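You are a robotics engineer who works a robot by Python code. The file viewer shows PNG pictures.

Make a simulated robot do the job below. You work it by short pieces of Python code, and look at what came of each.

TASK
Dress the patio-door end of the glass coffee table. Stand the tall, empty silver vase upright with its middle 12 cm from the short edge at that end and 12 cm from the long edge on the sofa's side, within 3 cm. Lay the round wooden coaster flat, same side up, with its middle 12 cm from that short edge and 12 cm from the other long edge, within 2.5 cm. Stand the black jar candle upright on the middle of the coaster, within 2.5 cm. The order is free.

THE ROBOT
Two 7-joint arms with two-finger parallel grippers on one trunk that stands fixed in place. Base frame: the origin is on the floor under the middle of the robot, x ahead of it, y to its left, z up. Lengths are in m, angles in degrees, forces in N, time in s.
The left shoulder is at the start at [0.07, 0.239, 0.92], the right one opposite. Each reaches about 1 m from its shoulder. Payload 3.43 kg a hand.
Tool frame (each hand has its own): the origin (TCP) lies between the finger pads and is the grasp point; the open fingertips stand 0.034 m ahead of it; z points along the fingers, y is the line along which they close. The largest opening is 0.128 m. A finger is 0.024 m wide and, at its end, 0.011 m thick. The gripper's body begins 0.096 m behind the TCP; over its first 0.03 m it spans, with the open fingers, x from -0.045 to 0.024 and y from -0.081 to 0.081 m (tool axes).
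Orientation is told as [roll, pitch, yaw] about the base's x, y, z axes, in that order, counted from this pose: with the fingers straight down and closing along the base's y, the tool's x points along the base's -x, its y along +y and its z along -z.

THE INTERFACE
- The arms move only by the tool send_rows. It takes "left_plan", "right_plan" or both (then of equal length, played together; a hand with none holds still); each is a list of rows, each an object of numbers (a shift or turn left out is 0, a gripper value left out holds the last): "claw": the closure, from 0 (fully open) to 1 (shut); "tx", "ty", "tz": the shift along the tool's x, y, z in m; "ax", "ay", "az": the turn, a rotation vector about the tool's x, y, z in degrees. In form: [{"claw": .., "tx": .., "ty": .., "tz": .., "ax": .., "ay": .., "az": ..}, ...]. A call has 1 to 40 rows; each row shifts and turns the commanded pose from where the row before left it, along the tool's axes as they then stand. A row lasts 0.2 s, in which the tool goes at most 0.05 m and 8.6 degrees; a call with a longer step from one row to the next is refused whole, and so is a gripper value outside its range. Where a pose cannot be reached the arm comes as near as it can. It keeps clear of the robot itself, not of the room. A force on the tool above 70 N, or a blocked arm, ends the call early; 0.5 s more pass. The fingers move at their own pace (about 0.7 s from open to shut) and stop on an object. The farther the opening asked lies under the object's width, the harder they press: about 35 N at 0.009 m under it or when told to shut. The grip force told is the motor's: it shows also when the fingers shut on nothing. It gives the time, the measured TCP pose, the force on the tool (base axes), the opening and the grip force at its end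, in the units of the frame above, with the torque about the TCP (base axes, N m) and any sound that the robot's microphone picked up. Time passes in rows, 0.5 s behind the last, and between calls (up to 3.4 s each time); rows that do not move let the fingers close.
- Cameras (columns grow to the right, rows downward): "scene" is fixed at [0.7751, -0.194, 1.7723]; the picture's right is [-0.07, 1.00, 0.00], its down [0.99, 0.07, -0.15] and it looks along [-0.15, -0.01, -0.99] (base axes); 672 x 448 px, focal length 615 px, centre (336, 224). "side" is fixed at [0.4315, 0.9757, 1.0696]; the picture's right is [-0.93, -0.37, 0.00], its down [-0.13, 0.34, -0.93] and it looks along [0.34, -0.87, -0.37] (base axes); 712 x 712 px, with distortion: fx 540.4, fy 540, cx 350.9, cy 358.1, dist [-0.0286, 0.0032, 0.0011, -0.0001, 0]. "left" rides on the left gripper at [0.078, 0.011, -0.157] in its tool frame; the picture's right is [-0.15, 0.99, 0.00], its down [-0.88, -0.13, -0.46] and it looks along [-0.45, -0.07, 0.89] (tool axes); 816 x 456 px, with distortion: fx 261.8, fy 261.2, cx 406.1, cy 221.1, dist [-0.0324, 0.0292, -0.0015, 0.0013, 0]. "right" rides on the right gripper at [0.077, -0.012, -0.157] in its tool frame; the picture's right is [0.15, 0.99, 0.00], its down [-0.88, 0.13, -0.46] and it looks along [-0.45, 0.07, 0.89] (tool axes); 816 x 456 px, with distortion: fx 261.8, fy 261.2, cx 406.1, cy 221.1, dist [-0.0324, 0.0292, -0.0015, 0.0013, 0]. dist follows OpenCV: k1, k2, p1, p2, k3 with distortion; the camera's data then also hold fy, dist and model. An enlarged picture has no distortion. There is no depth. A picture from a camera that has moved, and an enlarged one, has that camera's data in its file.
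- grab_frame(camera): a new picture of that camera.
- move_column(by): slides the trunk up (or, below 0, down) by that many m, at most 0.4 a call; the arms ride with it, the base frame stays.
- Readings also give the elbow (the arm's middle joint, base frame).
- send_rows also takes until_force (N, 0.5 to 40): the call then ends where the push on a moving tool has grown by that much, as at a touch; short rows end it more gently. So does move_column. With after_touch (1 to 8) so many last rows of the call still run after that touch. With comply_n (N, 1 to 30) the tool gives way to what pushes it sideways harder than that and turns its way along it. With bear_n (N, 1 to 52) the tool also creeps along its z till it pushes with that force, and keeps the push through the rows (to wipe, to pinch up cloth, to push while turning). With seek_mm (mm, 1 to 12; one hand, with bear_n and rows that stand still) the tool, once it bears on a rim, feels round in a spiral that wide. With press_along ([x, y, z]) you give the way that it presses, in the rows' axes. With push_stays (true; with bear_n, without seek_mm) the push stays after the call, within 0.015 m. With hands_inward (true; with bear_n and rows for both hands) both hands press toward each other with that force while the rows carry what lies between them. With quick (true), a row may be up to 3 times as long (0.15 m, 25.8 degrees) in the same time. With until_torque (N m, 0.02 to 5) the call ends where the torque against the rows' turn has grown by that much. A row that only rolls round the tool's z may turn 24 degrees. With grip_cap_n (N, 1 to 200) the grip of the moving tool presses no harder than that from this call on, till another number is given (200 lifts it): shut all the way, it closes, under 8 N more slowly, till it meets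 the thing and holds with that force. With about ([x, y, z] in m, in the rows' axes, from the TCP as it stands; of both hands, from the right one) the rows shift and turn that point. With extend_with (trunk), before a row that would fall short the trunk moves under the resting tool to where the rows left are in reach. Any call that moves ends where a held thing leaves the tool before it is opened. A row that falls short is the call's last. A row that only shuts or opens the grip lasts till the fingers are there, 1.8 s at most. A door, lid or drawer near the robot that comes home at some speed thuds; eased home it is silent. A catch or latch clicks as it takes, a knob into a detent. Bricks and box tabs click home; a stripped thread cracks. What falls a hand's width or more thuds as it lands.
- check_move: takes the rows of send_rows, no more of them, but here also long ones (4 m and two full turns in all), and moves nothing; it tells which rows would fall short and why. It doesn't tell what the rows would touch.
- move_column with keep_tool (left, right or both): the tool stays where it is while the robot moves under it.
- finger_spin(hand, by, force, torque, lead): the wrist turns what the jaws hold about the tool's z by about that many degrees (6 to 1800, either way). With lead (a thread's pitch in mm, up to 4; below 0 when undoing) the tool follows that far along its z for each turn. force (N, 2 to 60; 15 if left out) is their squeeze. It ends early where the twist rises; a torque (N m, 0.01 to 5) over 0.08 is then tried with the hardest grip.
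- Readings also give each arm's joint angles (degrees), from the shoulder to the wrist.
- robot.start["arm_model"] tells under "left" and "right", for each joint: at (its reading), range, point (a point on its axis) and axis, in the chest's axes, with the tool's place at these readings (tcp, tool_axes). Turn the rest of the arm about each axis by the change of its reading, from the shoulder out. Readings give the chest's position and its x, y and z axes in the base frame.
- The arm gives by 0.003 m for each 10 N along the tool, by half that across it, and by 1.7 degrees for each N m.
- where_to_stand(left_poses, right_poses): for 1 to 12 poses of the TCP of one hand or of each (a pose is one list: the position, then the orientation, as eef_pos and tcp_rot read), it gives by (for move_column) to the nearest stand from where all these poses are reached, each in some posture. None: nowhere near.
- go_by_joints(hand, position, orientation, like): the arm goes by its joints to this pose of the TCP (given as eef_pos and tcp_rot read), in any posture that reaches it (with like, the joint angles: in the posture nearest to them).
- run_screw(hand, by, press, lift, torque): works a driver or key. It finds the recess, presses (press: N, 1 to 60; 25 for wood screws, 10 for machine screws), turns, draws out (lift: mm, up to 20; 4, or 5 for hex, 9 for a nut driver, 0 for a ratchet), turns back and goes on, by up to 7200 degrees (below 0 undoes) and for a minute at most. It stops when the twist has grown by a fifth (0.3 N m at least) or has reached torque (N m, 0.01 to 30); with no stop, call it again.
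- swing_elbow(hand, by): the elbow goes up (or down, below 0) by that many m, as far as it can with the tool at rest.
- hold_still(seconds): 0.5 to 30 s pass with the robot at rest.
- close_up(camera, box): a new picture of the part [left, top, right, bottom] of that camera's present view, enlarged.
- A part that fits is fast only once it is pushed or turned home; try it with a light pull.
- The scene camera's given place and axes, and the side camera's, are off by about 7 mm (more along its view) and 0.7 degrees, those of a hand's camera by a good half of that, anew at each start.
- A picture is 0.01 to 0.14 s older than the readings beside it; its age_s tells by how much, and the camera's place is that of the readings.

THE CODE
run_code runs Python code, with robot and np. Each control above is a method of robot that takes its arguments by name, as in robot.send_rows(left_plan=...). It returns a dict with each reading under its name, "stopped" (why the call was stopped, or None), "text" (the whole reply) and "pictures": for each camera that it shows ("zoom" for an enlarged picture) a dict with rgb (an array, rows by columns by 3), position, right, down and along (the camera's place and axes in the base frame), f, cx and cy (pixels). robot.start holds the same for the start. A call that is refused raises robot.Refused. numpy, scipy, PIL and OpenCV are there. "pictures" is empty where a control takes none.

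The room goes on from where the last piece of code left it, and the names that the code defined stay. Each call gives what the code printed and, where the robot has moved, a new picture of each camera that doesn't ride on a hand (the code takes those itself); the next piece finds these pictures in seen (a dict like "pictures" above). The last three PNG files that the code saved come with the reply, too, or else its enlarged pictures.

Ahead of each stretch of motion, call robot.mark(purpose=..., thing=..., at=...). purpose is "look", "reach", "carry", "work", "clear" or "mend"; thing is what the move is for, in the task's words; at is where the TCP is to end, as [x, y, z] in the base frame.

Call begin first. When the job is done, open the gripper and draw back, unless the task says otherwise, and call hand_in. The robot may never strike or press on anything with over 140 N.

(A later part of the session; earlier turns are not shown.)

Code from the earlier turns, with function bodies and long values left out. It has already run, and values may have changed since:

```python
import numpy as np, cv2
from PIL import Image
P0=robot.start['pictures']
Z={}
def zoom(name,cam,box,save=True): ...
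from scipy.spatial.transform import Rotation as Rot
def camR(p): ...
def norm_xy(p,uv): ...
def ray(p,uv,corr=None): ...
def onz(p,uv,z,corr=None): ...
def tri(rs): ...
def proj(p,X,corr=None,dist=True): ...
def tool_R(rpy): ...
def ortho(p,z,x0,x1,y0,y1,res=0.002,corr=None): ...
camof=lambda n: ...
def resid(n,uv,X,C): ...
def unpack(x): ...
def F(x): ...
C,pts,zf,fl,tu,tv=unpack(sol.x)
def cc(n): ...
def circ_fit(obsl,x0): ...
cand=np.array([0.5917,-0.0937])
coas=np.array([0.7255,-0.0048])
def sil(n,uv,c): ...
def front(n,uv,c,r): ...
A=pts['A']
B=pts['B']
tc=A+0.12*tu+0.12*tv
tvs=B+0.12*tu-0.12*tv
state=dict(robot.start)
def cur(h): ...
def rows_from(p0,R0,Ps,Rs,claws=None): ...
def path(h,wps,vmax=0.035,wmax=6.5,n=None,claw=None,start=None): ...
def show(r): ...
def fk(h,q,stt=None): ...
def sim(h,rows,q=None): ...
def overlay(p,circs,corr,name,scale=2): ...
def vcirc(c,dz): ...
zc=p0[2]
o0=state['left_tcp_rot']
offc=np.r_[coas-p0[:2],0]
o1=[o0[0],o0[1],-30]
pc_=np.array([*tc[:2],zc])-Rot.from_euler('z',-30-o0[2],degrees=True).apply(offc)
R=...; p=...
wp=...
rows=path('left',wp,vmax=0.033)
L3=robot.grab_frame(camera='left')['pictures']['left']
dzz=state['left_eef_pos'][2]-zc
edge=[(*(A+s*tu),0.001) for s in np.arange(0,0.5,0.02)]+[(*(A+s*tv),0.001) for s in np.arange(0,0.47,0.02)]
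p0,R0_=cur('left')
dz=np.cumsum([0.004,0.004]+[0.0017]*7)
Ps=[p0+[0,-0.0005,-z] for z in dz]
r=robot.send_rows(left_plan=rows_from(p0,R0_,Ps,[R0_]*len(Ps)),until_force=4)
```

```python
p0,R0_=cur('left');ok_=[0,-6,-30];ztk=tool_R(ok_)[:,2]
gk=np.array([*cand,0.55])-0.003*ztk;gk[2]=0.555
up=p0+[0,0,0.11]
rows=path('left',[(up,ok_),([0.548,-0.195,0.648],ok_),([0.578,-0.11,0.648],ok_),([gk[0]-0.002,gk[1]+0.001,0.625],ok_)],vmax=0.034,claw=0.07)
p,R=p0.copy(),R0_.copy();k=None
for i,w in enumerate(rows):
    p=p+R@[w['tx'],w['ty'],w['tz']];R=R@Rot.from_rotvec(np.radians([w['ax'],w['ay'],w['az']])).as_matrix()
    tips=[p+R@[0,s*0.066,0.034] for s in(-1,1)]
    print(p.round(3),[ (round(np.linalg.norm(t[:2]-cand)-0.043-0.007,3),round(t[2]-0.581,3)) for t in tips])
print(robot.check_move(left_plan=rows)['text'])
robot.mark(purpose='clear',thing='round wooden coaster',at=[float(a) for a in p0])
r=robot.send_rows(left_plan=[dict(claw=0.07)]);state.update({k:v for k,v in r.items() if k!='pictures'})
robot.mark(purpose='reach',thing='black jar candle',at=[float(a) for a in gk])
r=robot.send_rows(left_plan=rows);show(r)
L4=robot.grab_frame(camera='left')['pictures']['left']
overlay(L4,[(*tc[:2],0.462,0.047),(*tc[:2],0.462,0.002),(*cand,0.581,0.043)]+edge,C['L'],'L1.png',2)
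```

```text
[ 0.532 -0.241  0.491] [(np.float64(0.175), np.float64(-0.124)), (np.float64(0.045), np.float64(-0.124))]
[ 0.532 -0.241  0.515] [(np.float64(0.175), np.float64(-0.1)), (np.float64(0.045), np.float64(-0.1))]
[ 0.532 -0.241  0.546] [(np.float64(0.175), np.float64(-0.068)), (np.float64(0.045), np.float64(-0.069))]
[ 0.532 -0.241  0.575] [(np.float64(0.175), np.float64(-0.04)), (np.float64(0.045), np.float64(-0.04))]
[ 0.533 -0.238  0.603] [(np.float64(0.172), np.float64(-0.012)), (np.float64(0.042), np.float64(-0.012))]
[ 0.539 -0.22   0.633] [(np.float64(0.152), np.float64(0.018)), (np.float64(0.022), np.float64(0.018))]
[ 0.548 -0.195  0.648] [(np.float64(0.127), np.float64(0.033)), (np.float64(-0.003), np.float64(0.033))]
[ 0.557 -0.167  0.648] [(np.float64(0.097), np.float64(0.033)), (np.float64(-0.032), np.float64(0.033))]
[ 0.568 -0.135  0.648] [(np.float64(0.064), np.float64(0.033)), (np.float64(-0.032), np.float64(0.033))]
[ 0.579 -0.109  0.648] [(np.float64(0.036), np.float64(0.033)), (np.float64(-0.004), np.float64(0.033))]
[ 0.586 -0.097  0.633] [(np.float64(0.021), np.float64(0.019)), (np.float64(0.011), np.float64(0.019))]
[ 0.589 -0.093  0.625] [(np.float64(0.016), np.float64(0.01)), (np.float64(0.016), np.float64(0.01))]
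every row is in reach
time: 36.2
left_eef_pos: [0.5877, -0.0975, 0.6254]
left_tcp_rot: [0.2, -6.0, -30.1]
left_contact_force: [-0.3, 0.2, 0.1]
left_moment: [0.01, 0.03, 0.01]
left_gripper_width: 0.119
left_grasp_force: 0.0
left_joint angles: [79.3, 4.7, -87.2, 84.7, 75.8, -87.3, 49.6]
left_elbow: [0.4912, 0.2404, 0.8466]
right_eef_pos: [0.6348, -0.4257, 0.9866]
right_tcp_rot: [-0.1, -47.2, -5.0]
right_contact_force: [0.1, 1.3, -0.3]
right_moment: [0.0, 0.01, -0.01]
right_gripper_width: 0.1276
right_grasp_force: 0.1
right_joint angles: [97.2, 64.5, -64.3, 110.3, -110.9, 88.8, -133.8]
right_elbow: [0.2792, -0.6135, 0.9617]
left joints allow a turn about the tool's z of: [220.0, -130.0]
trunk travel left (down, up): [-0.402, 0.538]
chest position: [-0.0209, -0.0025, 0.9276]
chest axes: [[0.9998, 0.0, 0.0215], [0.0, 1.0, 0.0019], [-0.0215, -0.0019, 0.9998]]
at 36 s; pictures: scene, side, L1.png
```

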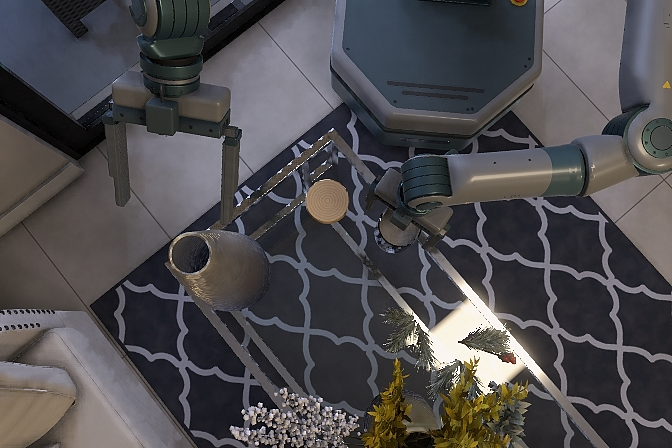

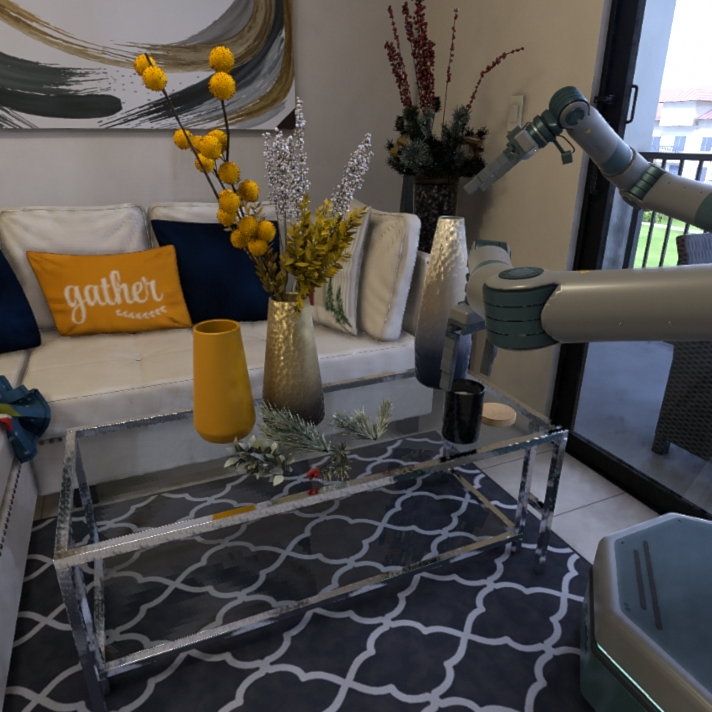

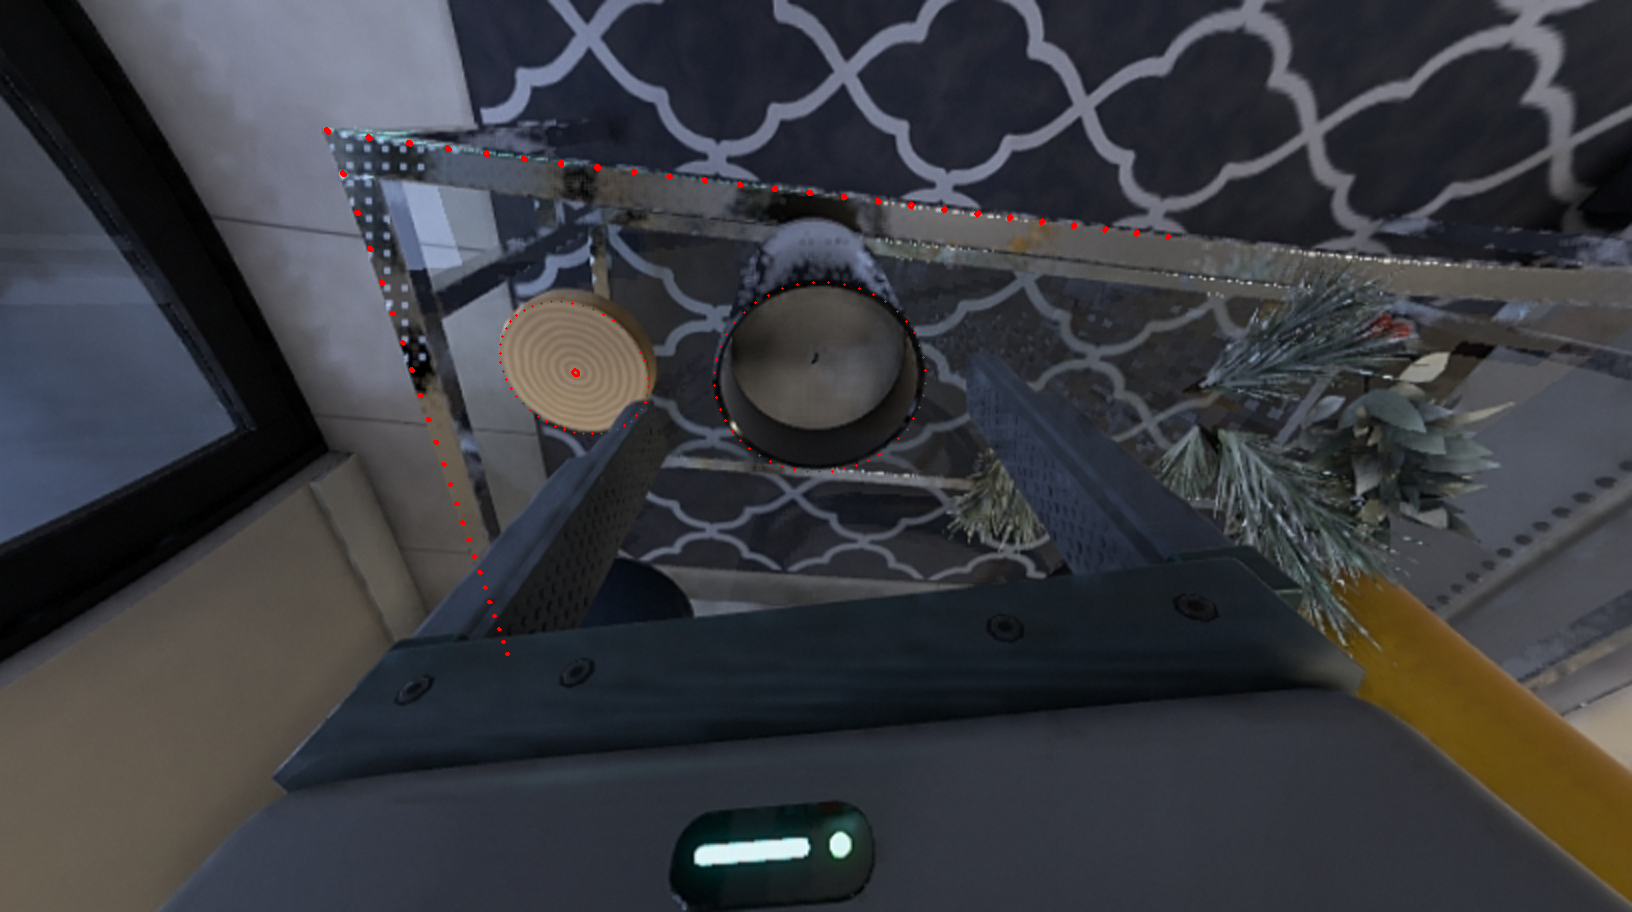

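```python
gk=np.array([cand[0]-0.001,cand[1]-0.0003,0.555])
rows=path('left',[(gk,ok_)],vmax=0.022)+[dict(claw=0.26),dict(claw=0.43)]
r=robot.send_rows(left_plan=rows);show(r)
a=robot.close_up(camera='scene',box=[280,155,430,265])['pictures']['zoom']
overlay(a,[(*tc[:2],0.462,0.047),(*tc[:2],0.462,0.001),(*cand,0.581,0.043)],C['S'],'a.png',1.5)
L5=robot.grab_frame(camera='left')['pictures']['left']
overlay(L5,[(*tc[:2],0.462,0.047),(*tc[:2],0.462,0.002),(*cand,0.581,0.043)]+edge,C['L'],'L1.png',2)
```

```text
time: 38.7
left_eef_pos: [0.5908, -0.0929, 0.555]
left_tcp_rot: [0.1, -5.6, -29.9]
left_contact_force: [-0.6, -0.5, 0.7]
left_mean force: [-0.1, -1.31, 1.04]
left_moment: [0.04, 0.01, 0.04]
left_gripper_width: 0.0845
left_grasp_force: 35.1
left_joint angles: [74.4, 4.4, -90.7, 81.1, 71.8, -82.2, 47.7]
left_elbow: [0.4839, 0.2414, 0.8084]
right_eef_pos: [0.6347, -0.4259, 0.9866]
right_tcp_rot: [-0.1, -47.2, -5.0]
right_contact_force: [0.5, -0.4, 0.0]
right_mean force: [0.26, 0.08, 0.39]
right_moment: [0.03, -0.02, -0.01]
right_gripper_width: 0.1276
right_grasp_force: 0.0
right_joint angles: [97.2, 64.5, -64.3, 110.3, -110.9, 88.8, -133.8]
right_elbow: [0.2792, -0.6135, 0.9617]
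left joints allow a turn about the tool's z of: [220.0, -140.0]
trunk travel left (down, up): [-0.402, 0.538]
chest position: [-0.021, -0.0026, 0.9279]
chest axes: [[0.9998, -0.0002, 0.0216], [0.0001, 1.0, 0.0021], [-0.0216, -0.0021, 0.9998]]
at 39 s; pictures: scene, side, a.png, L1.png
```

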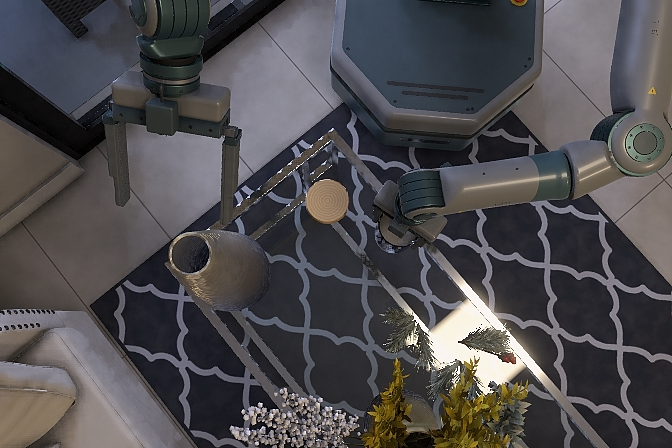

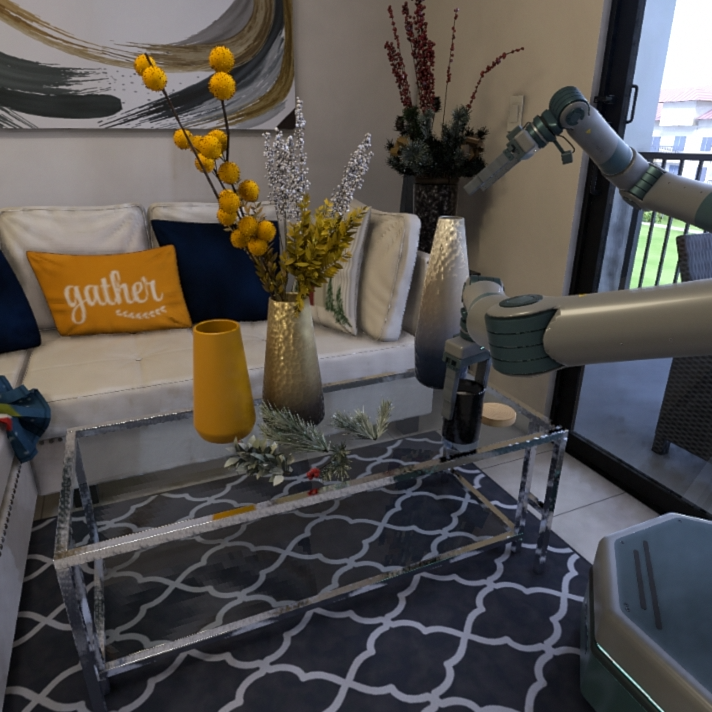

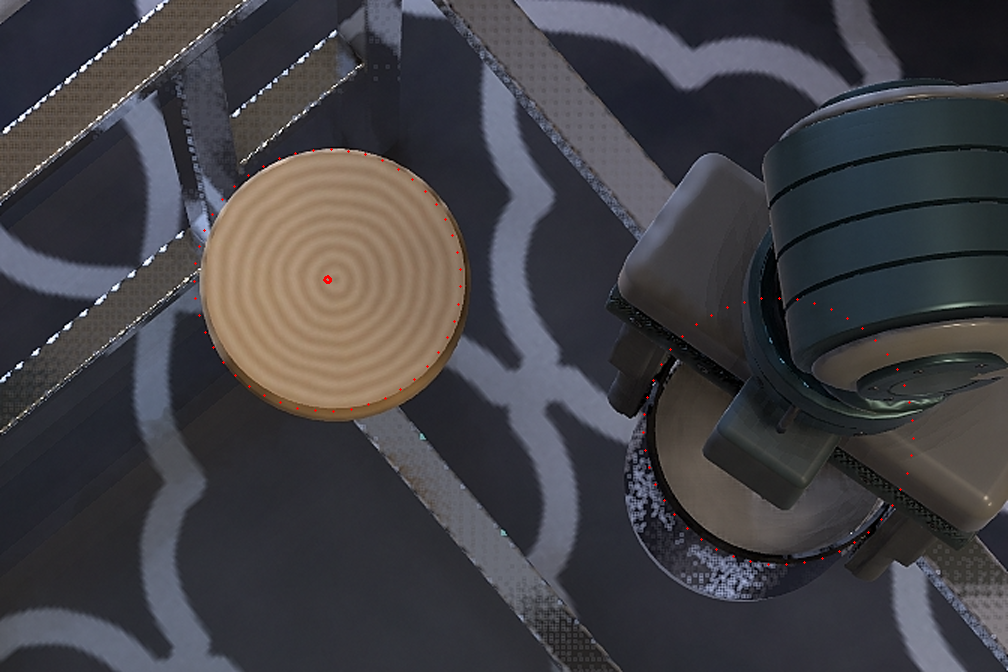

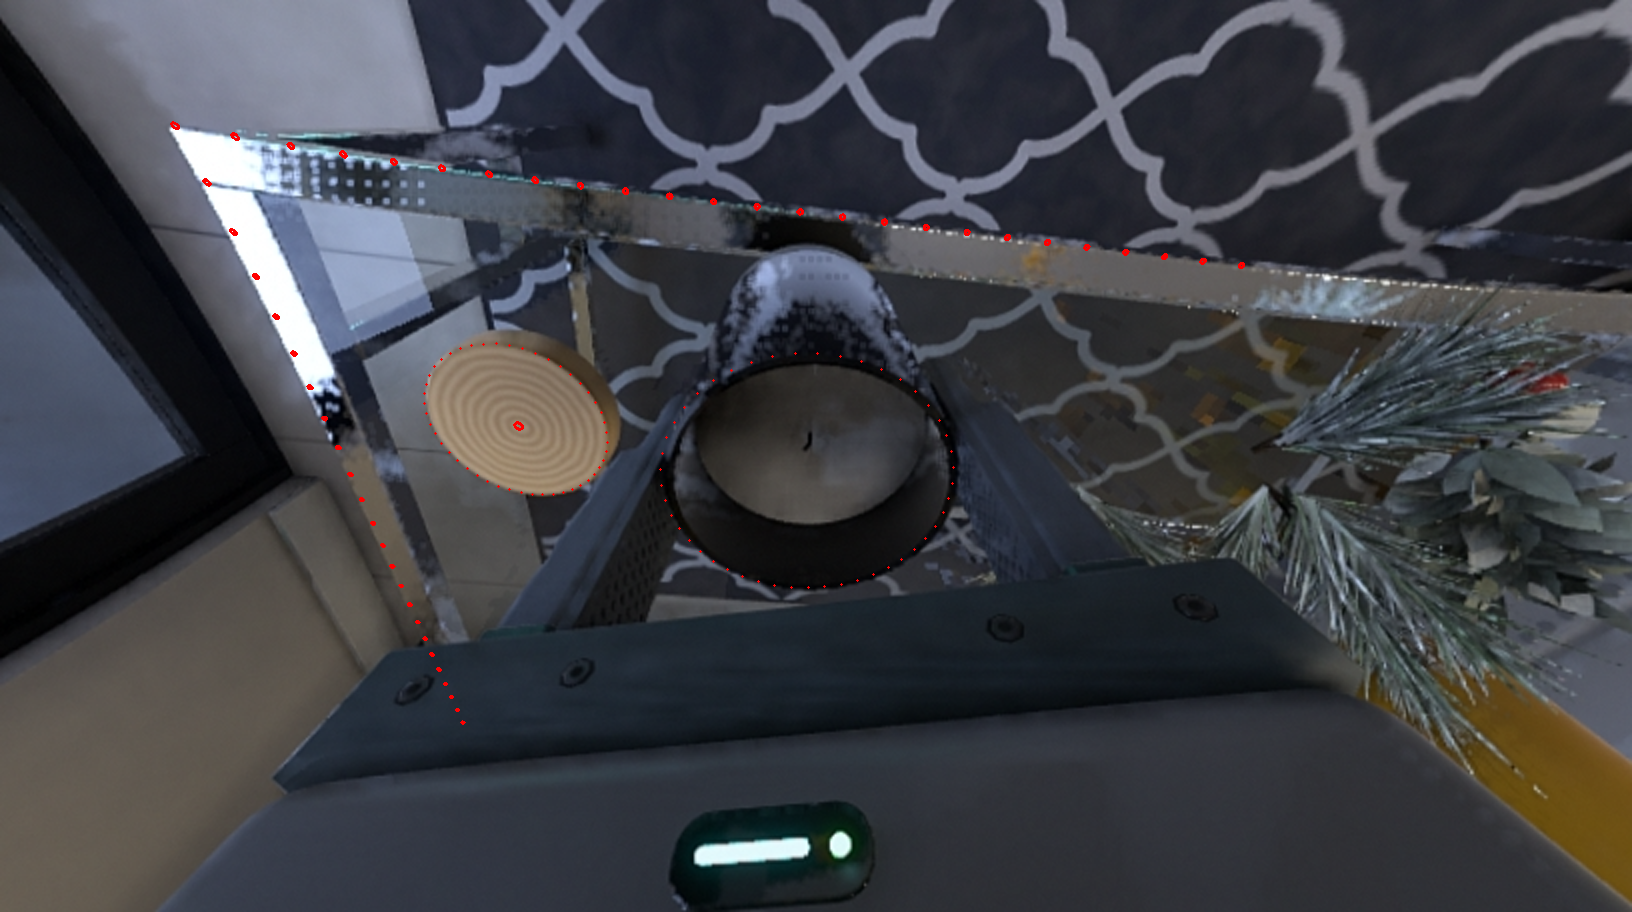

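```python
p0,R0_=cur('left');o0=state['left_tcp_rot'];zk=p0[2]
cpos=tc[:2]+[0.0,0.002]
pk=np.array([*(cpos+(p0[:2]-cand)-[0.001,0.001]),zk+0.02])
robot.mark(purpose='carry',thing='black jar candle',at=[float(a) for a in pk])
rows=path('left',[(p0+[-0.003,-0.008,0.035],o0),(p0+[-0.018,-0.045,0.052],o0),(pk+[0.008,0.02,0.03],o0),(pk+[0,0,0.012],o0)],vmax=0.026)
r=robot.send_rows(left_plan=rows);show(r)
L6=robot.grab_frame(camera='left')['pictures']['left']
b=robot.close_up(camera='side',box=[440,330,560,450])['pictures']['zoom']
dzz=state['left_eef_pos'][2]-zk
overlay(b,[(*cpos,0.462,0.047),(*cpos,0.581+dzz,0.043),(*cpos,0.442+dzz,0.042)],C['D'],'b.png',1.0)
overlay(L6,[(*cpos,0.462,0.047),(*cpos,0.581+dzz,0.043)]+edge,C['L'],'L1.png',1.5)
```

```text
time: 41.4
left_eef_pos: [0.5323, -0.2438, 0.587]
left_tcp_rot: [-0.2, -6.0, -30.0]
left_contact_force: [0.1, 0.2, -4.6]
left_moment: [0.0, -0.02, 0.03]
left_gripper_width: 0.0845
left_grasp_force: 35.0
left_joint angles: [75.8, -14.0, -89.8, 70.7, 72.2, -85.3, 55.0]
left_elbow: [0.4645, 0.1013, 0.8244]
right_eef_pos: [0.635, -0.4255, 0.9866]
right_tcp_rot: [-0.1, -47.2, -5.0]
right_contact_force: [0.7, -0.7, -0.4]
right_moment: [0.03, 0.0, 0.0]
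right_gripper_width: 0.1276
right_grasp_force: 0.1
right_joint angles: [97.3, 64.3, -64.3, 110.3, -110.9, 88.9, -133.7]
right_elbow: [0.2788, -0.6132, 0.9624]
left joints allow a turn about the tool's z of: [230.0, -120.0]
trunk travel left (down, up): [-0.402, 0.538]
chest position: [-0.0205, -0.0023, 0.9271]
chest axes: [[0.9998, -0.0001, 0.0212], [0.0, 1.0, 0.0028], [-0.0212, -0.0027, 0.9998]]
at 41 s; pictures: scene, side, b.png, L1.png
```

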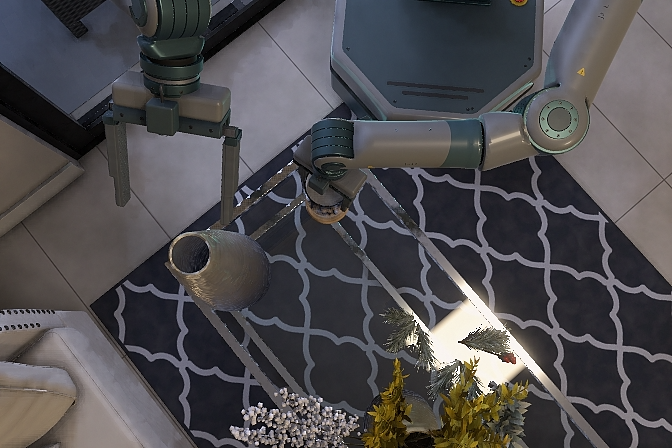

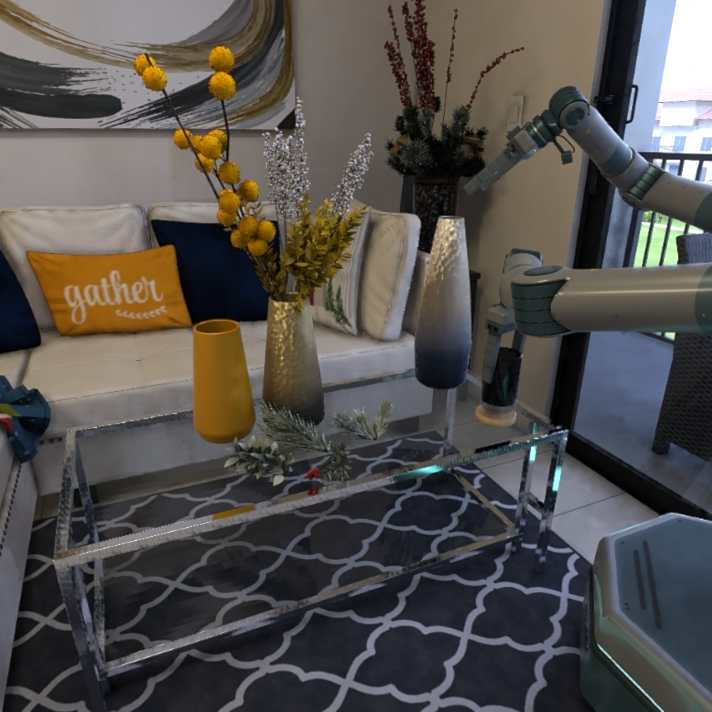

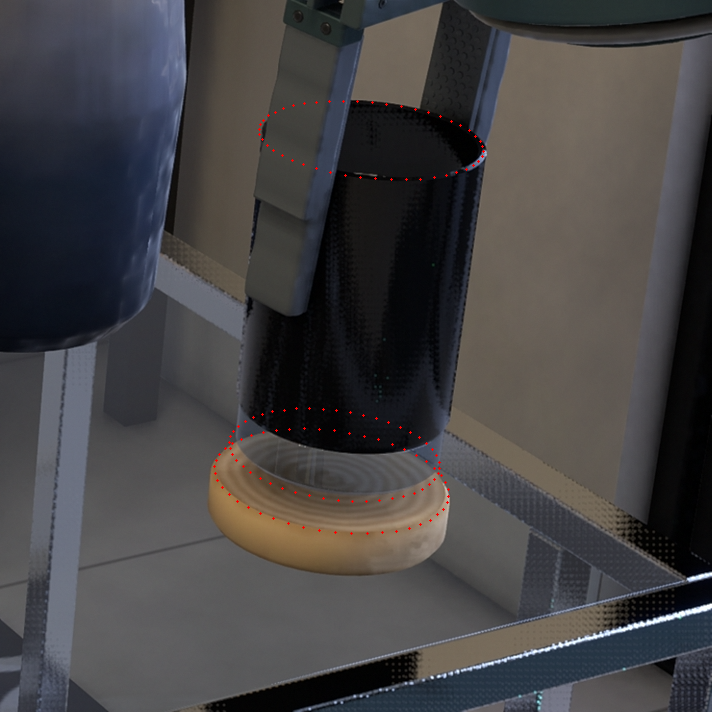

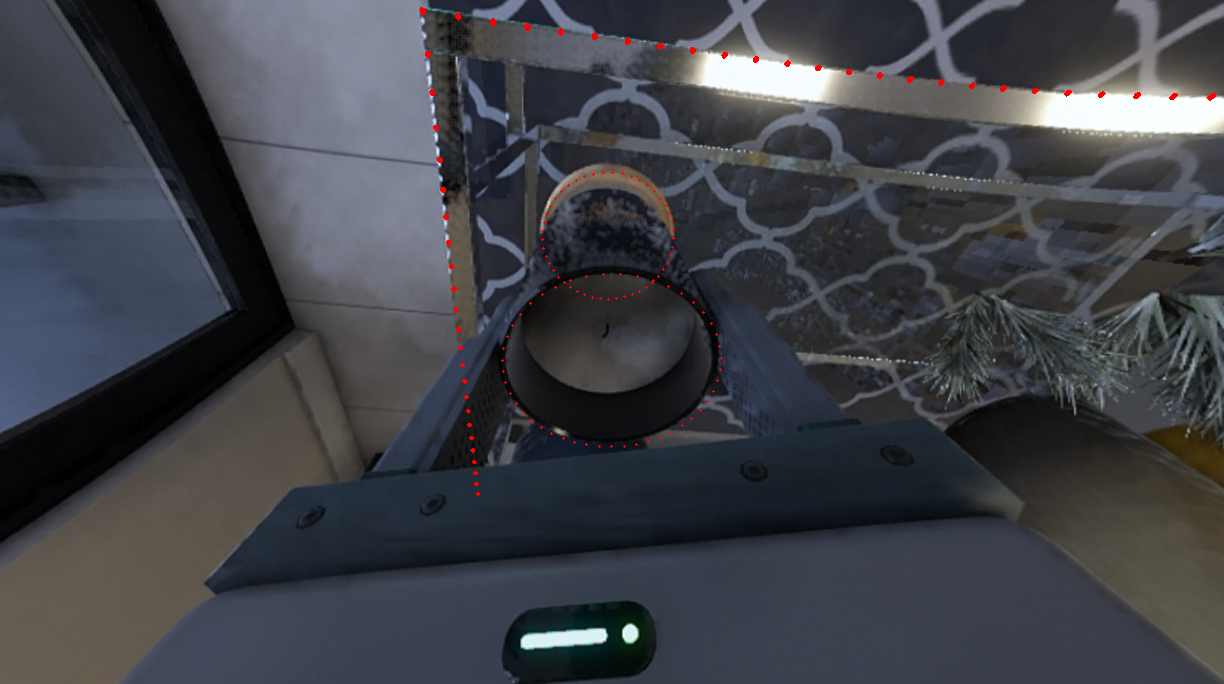

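```python
p0,R0_=cur('left')
dz=np.cumsum([0.004,0.004]+[0.0017]*8)
Ps=[p0+[0,0,-z] for z in dz]
r=robot.send_rows(left_plan=rows_from(p0,R0_,Ps,[R0_]*len(Ps)),until_force=5.5);show(r)
b=robot.close_up(camera='side',box=[440,330,560,450])['pictures']['zoom']
overlay(b,[(*cpos,0.462,0.047),(*cpos,0.601,0.043)],C['D'],'b.png',1.0)
```

```text
time: 43.4
left_eef_pos: [0.5315, -0.2423, 0.5753]
left_tcp_rot: [-0.2, -6.0, -30.0]
left_contact_force: [0.2, 0.2, -4.2]
left_moment: [-0.02, 0.01, 0.02]
left_gripper_width: 0.0845
left_grasp_force: 34.9
left_joint angles: [75.1, -14.0, -90.9, 70.1, 71.9, -84.1, 54.8]
left_elbow: [0.4623, 0.1038, 0.8186]
right_eef_pos: [0.635, -0.4251, 0.9842]
right_tcp_rot: [-0.1, -47.2, -5.0]
right_contact_force: [-0.5, -0.4, -0.8]
right_moment: [-0.02, 0.0, -0.02]
right_gripper_width: 0.1276
right_grasp_force: 0.0
right_joint angles: [97.1, 64.4, -64.3, 110.4, -111.0, 88.8, -133.6]
right_elbow: [0.2784, -0.6129, 0.965]
left joints allow a turn about the tool's z of: [230.0, -120.0]
trunk travel left (down, up): [-0.403, 0.537]
chest position: [-0.0206, -0.0023, 0.9273]
chest axes: [[0.9998, -0.0001, 0.0214], [0.0, 1.0, 0.0027], [-0.0214, -0.0027, 0.9998]]
stopped in row 8 (left hand): the force on the tool changed by as much as was asked; the commanded pose now lies on the row's line, as far along as the tool got
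at 43 s; pictures: scene, side, b.png
```

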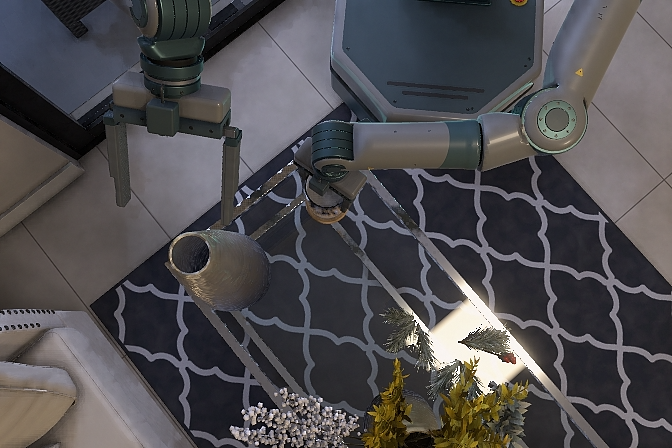

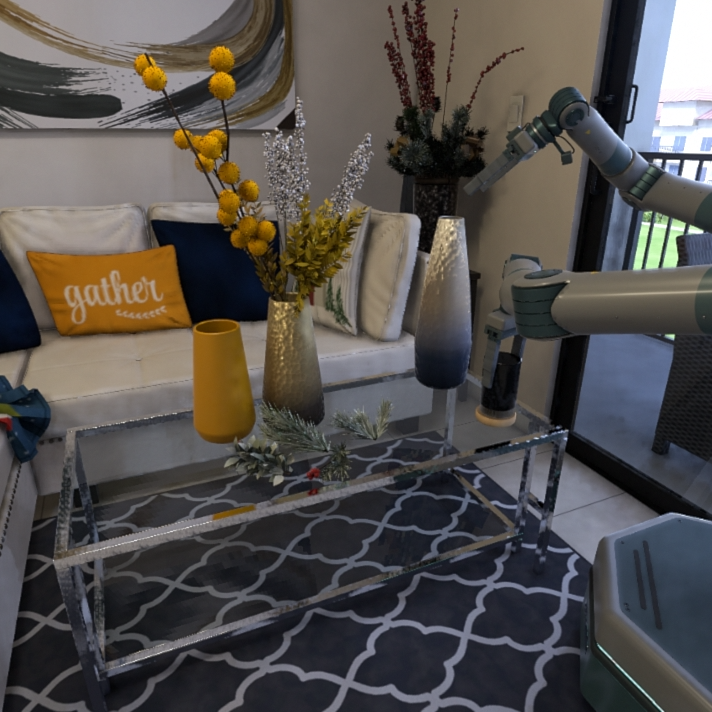

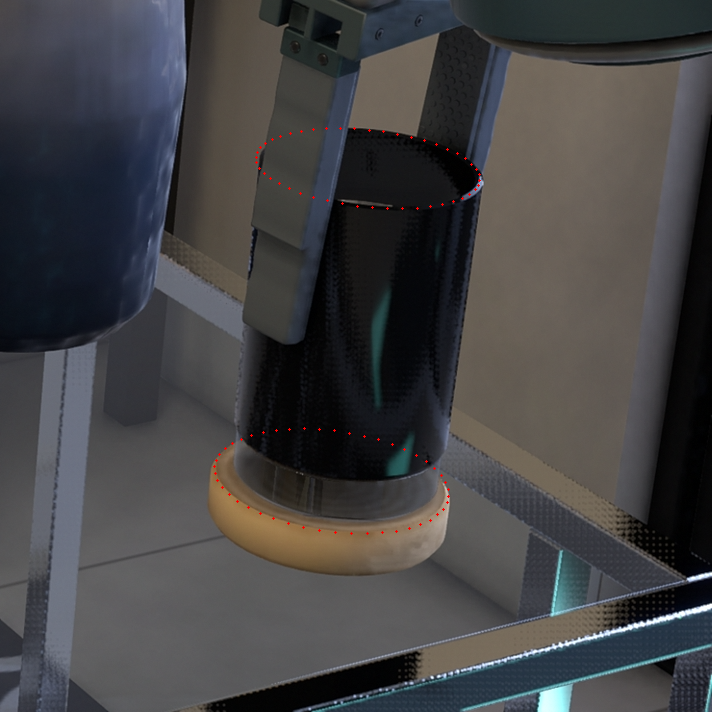

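```python
p0,R0_=cur('left');o0=state['left_tcp_rot']
p1=p0+[0,0,-0.001];end=np.array([0.535,-0.10,0.77])
first=rows_from(p0,R0_,[p1],[R0_])+[dict(claw=0.05)]
mv=path('left',[(p1+[0,0,0.085],o0),(end,[0,-6,-25])],vmax=0.036,start=(p1,R0_))
print(robot.check_move(left_plan=first+mv)['text'])
robot.mark(purpose='clear',thing='black jar candle',at=[float(a) for a in end])
r=robot.send_rows(left_plan=first+mv);show(r)
zoom('sF','scene',[150,110,400,330],save=False);zoom('dG','side',[390,200,590,460],save=False)
overlay(Z['sF'],vcirc(tvs[:2],0)[:1]+[(*tc[:2],0.462,0.047),(*tc[:2],0.601,0.043)]+edge,C['S'],'a.png',2)
overlay(Z['dG'],vcirc(tvs[:2],0)+[(*tc[:2],0.462,0.047),(*tc[:2],0.601,0.043)],C['D'],'b.png',1.4)
```

```text
every row is in reach
time: 46.7
left_eef_pos: [0.5363, -0.1001, 0.7701]
left_tcp_rot: [0.0, -5.9, -25.1]
left_contact_force: [-0.3, -0.8, 0.0]
left_moment: [0.02, 0.01, -0.01]
left_gripper_width: 0.1212
left_grasp_force: 0.0
left_joint angles: [90.4, 4.8, -80.4, 94.1, 87.1, -96.7, 63.7]
left_elbow: [0.5001, 0.2455, 0.9343]
right_eef_pos: [0.6345, -0.4254, 0.9846]
right_tcp_rot: [-0.1, -47.2, -5.0]
right_contact_force: [0.8, 0.5, 0.5]
right_moment: [0.01, 0.02, 0.02]
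right_gripper_width: 0.1276
right_grasp_force: 0.1
right_joint angles: [96.8, 64.6, -64.2, 110.6, -111.1, 88.7, -133.7]
right_elbow: [0.278, -0.6105, 0.9622]
left joints allow a turn about the tool's z of: [230.0, -100.0]
trunk travel left (down, up): [-0.403, 0.537]
chest position: [-0.0192, -0.0025, 0.9279]
chest axes: [[0.9998, 0.0, 0.0216], [0.0, 1.0, 0.002], [-0.0216, -0.002, 0.9998]]
sF (448, 672, 3) 1253.2 460.2 232.1
dG (712, 712, 3) 1467.4 -24.6 433.7
at 47 s; pictures: scene, side, a.png, b.png
```

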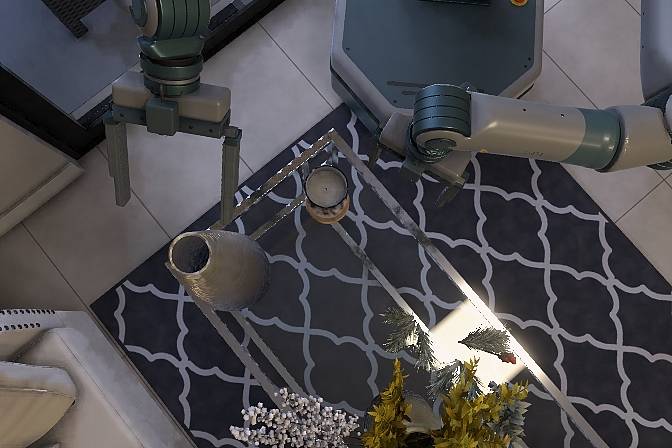

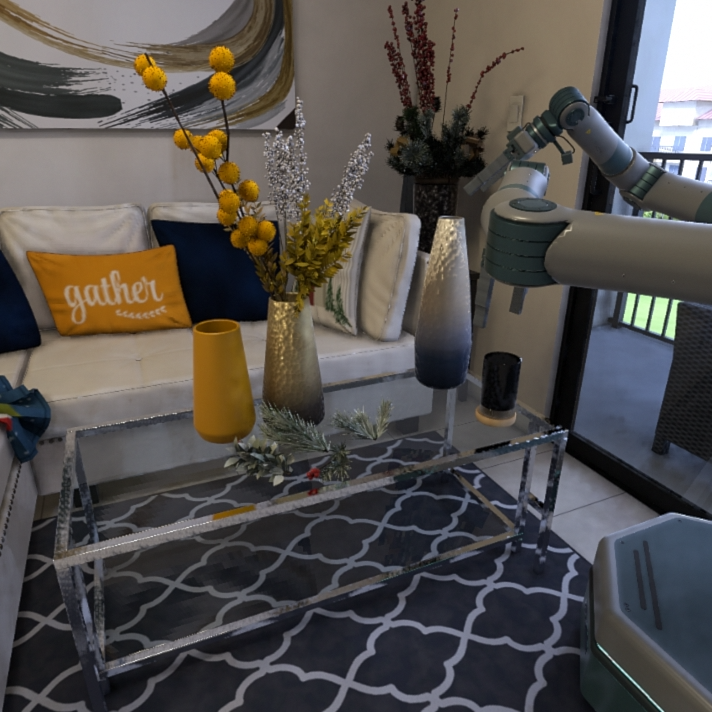

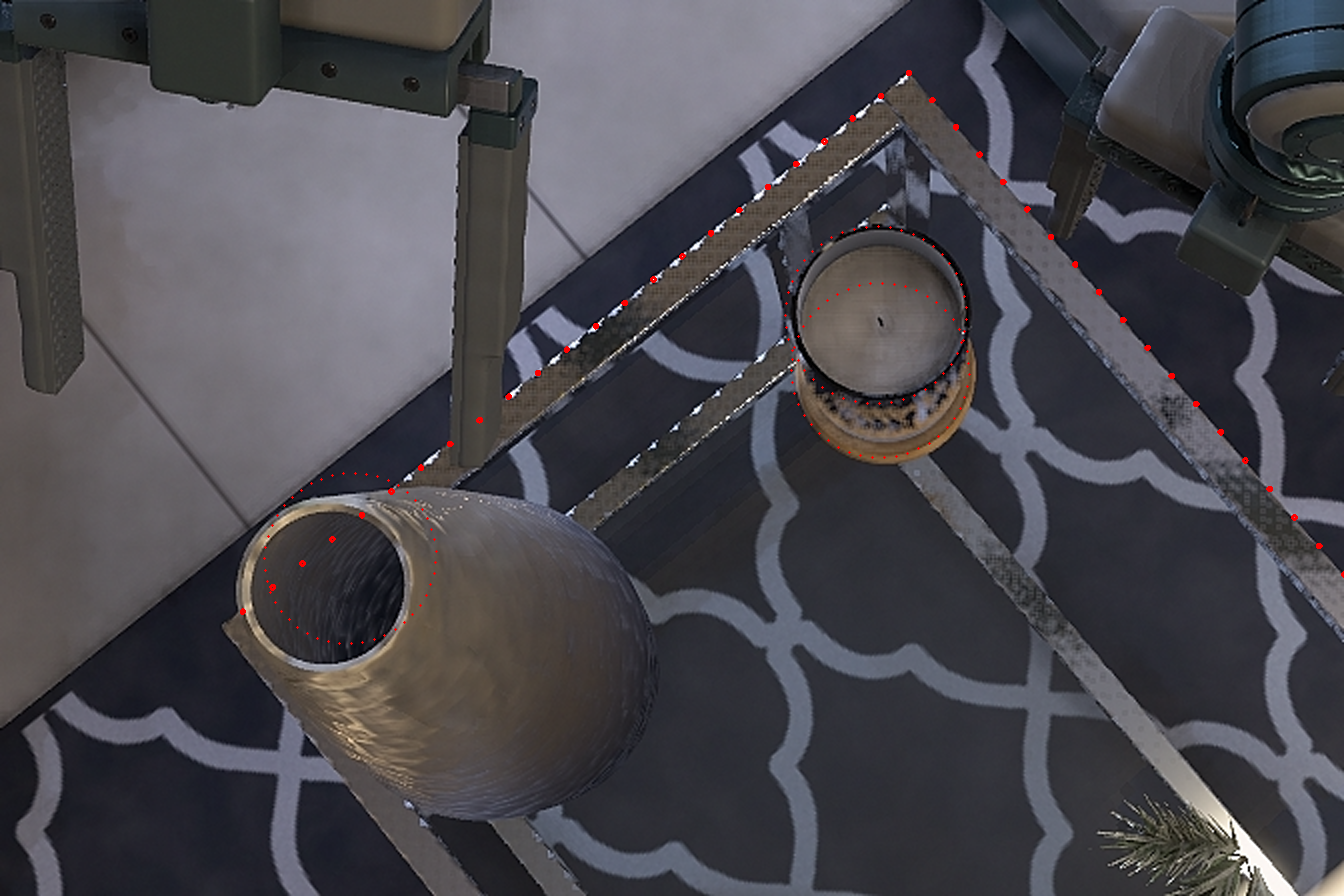

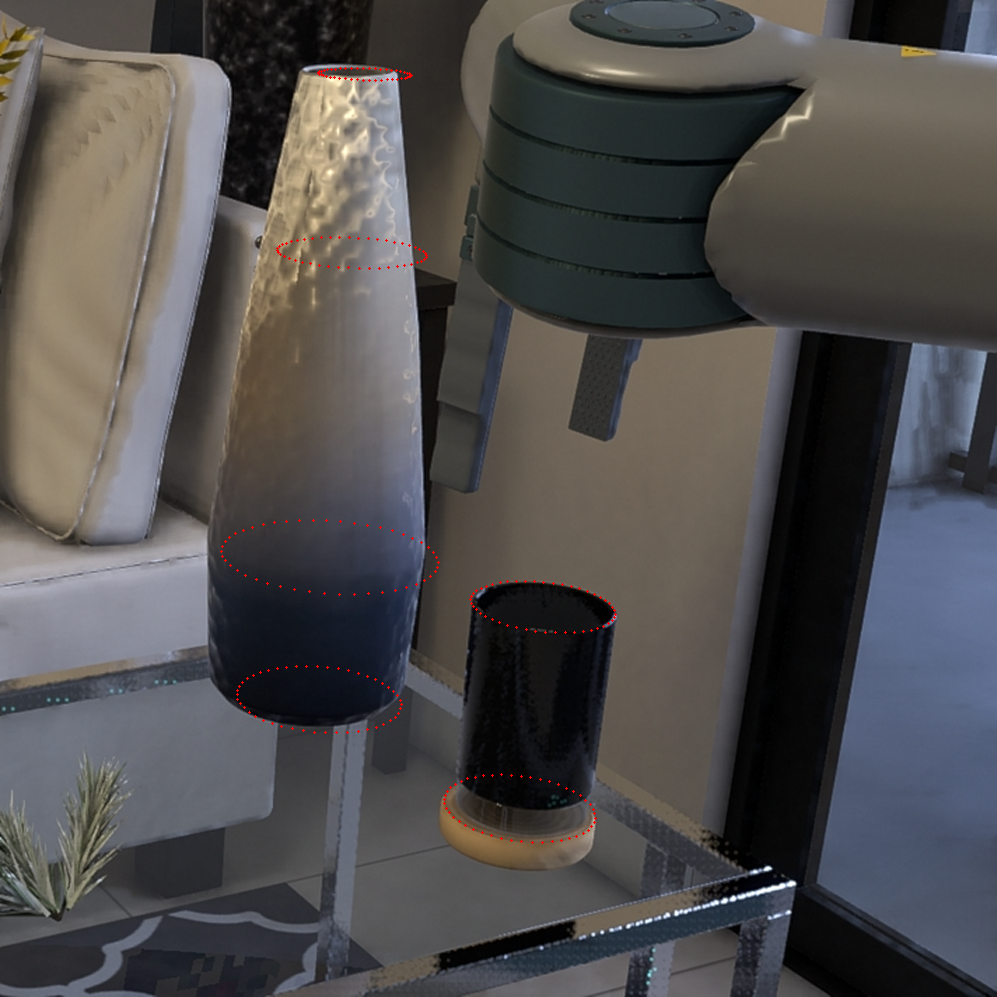

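```python
v=onz(Z['sF'],(326/2,586/2),0.8935,C['S']);k=onz(Z['sF'],(882/2,315/2),0.601,C['S'])
print('vase: from short edge %.3f, from sofa-side edge %.3f, off %.3f'%((v-B)@tu,-(v-B)@tv,np.linalg.norm((v-tvs)[:2])))
print('candle: short %.3f long %.3f, off coaster %.4f'%((k-A)@tu,(k-A)@tv,np.linalg.norm(k[:2]-cpos)))
print('coaster: short %.3f long %.3f'%((cpos-A[:2])@tu[:2],(cpos-A[:2])@tv[:2]))
s1=robot.grab_frame(camera='scene')['pictures']['scene']['rgb'];d1=robot.grab_frame(camera='side')['pictures']['side']['rgb']
a=np.hstack([P0['scene']['rgb'][280:448,220:560],s1[280:448,220:560]]);b=np.hstack([P0['side']['rgb'][290:510,130:470],d1[290:510,130:470]])
Image.fromarray(np.vstack([a,b])).resize((1360,776),Image.LANCZOS).save('cmp.png')
```

```text
vase: from short edge 0.123, from sofa-side edge 0.107, off 0.013
candle: short 0.122 long 0.118, off coaster 0.0012
coaster: short 0.121 long 0.119
at 47 s; pictures: cmp.png
```

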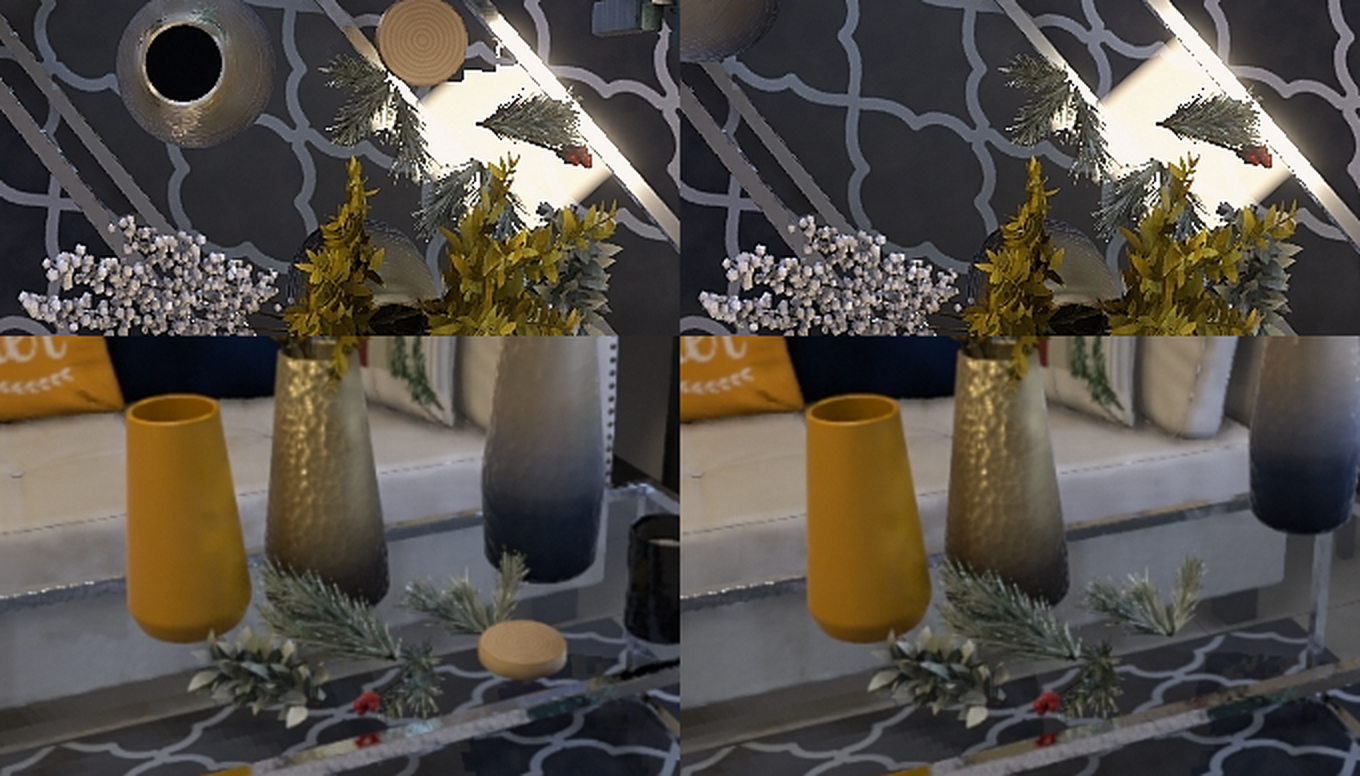

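Request:
hand_in()

```text
Handed in.
```

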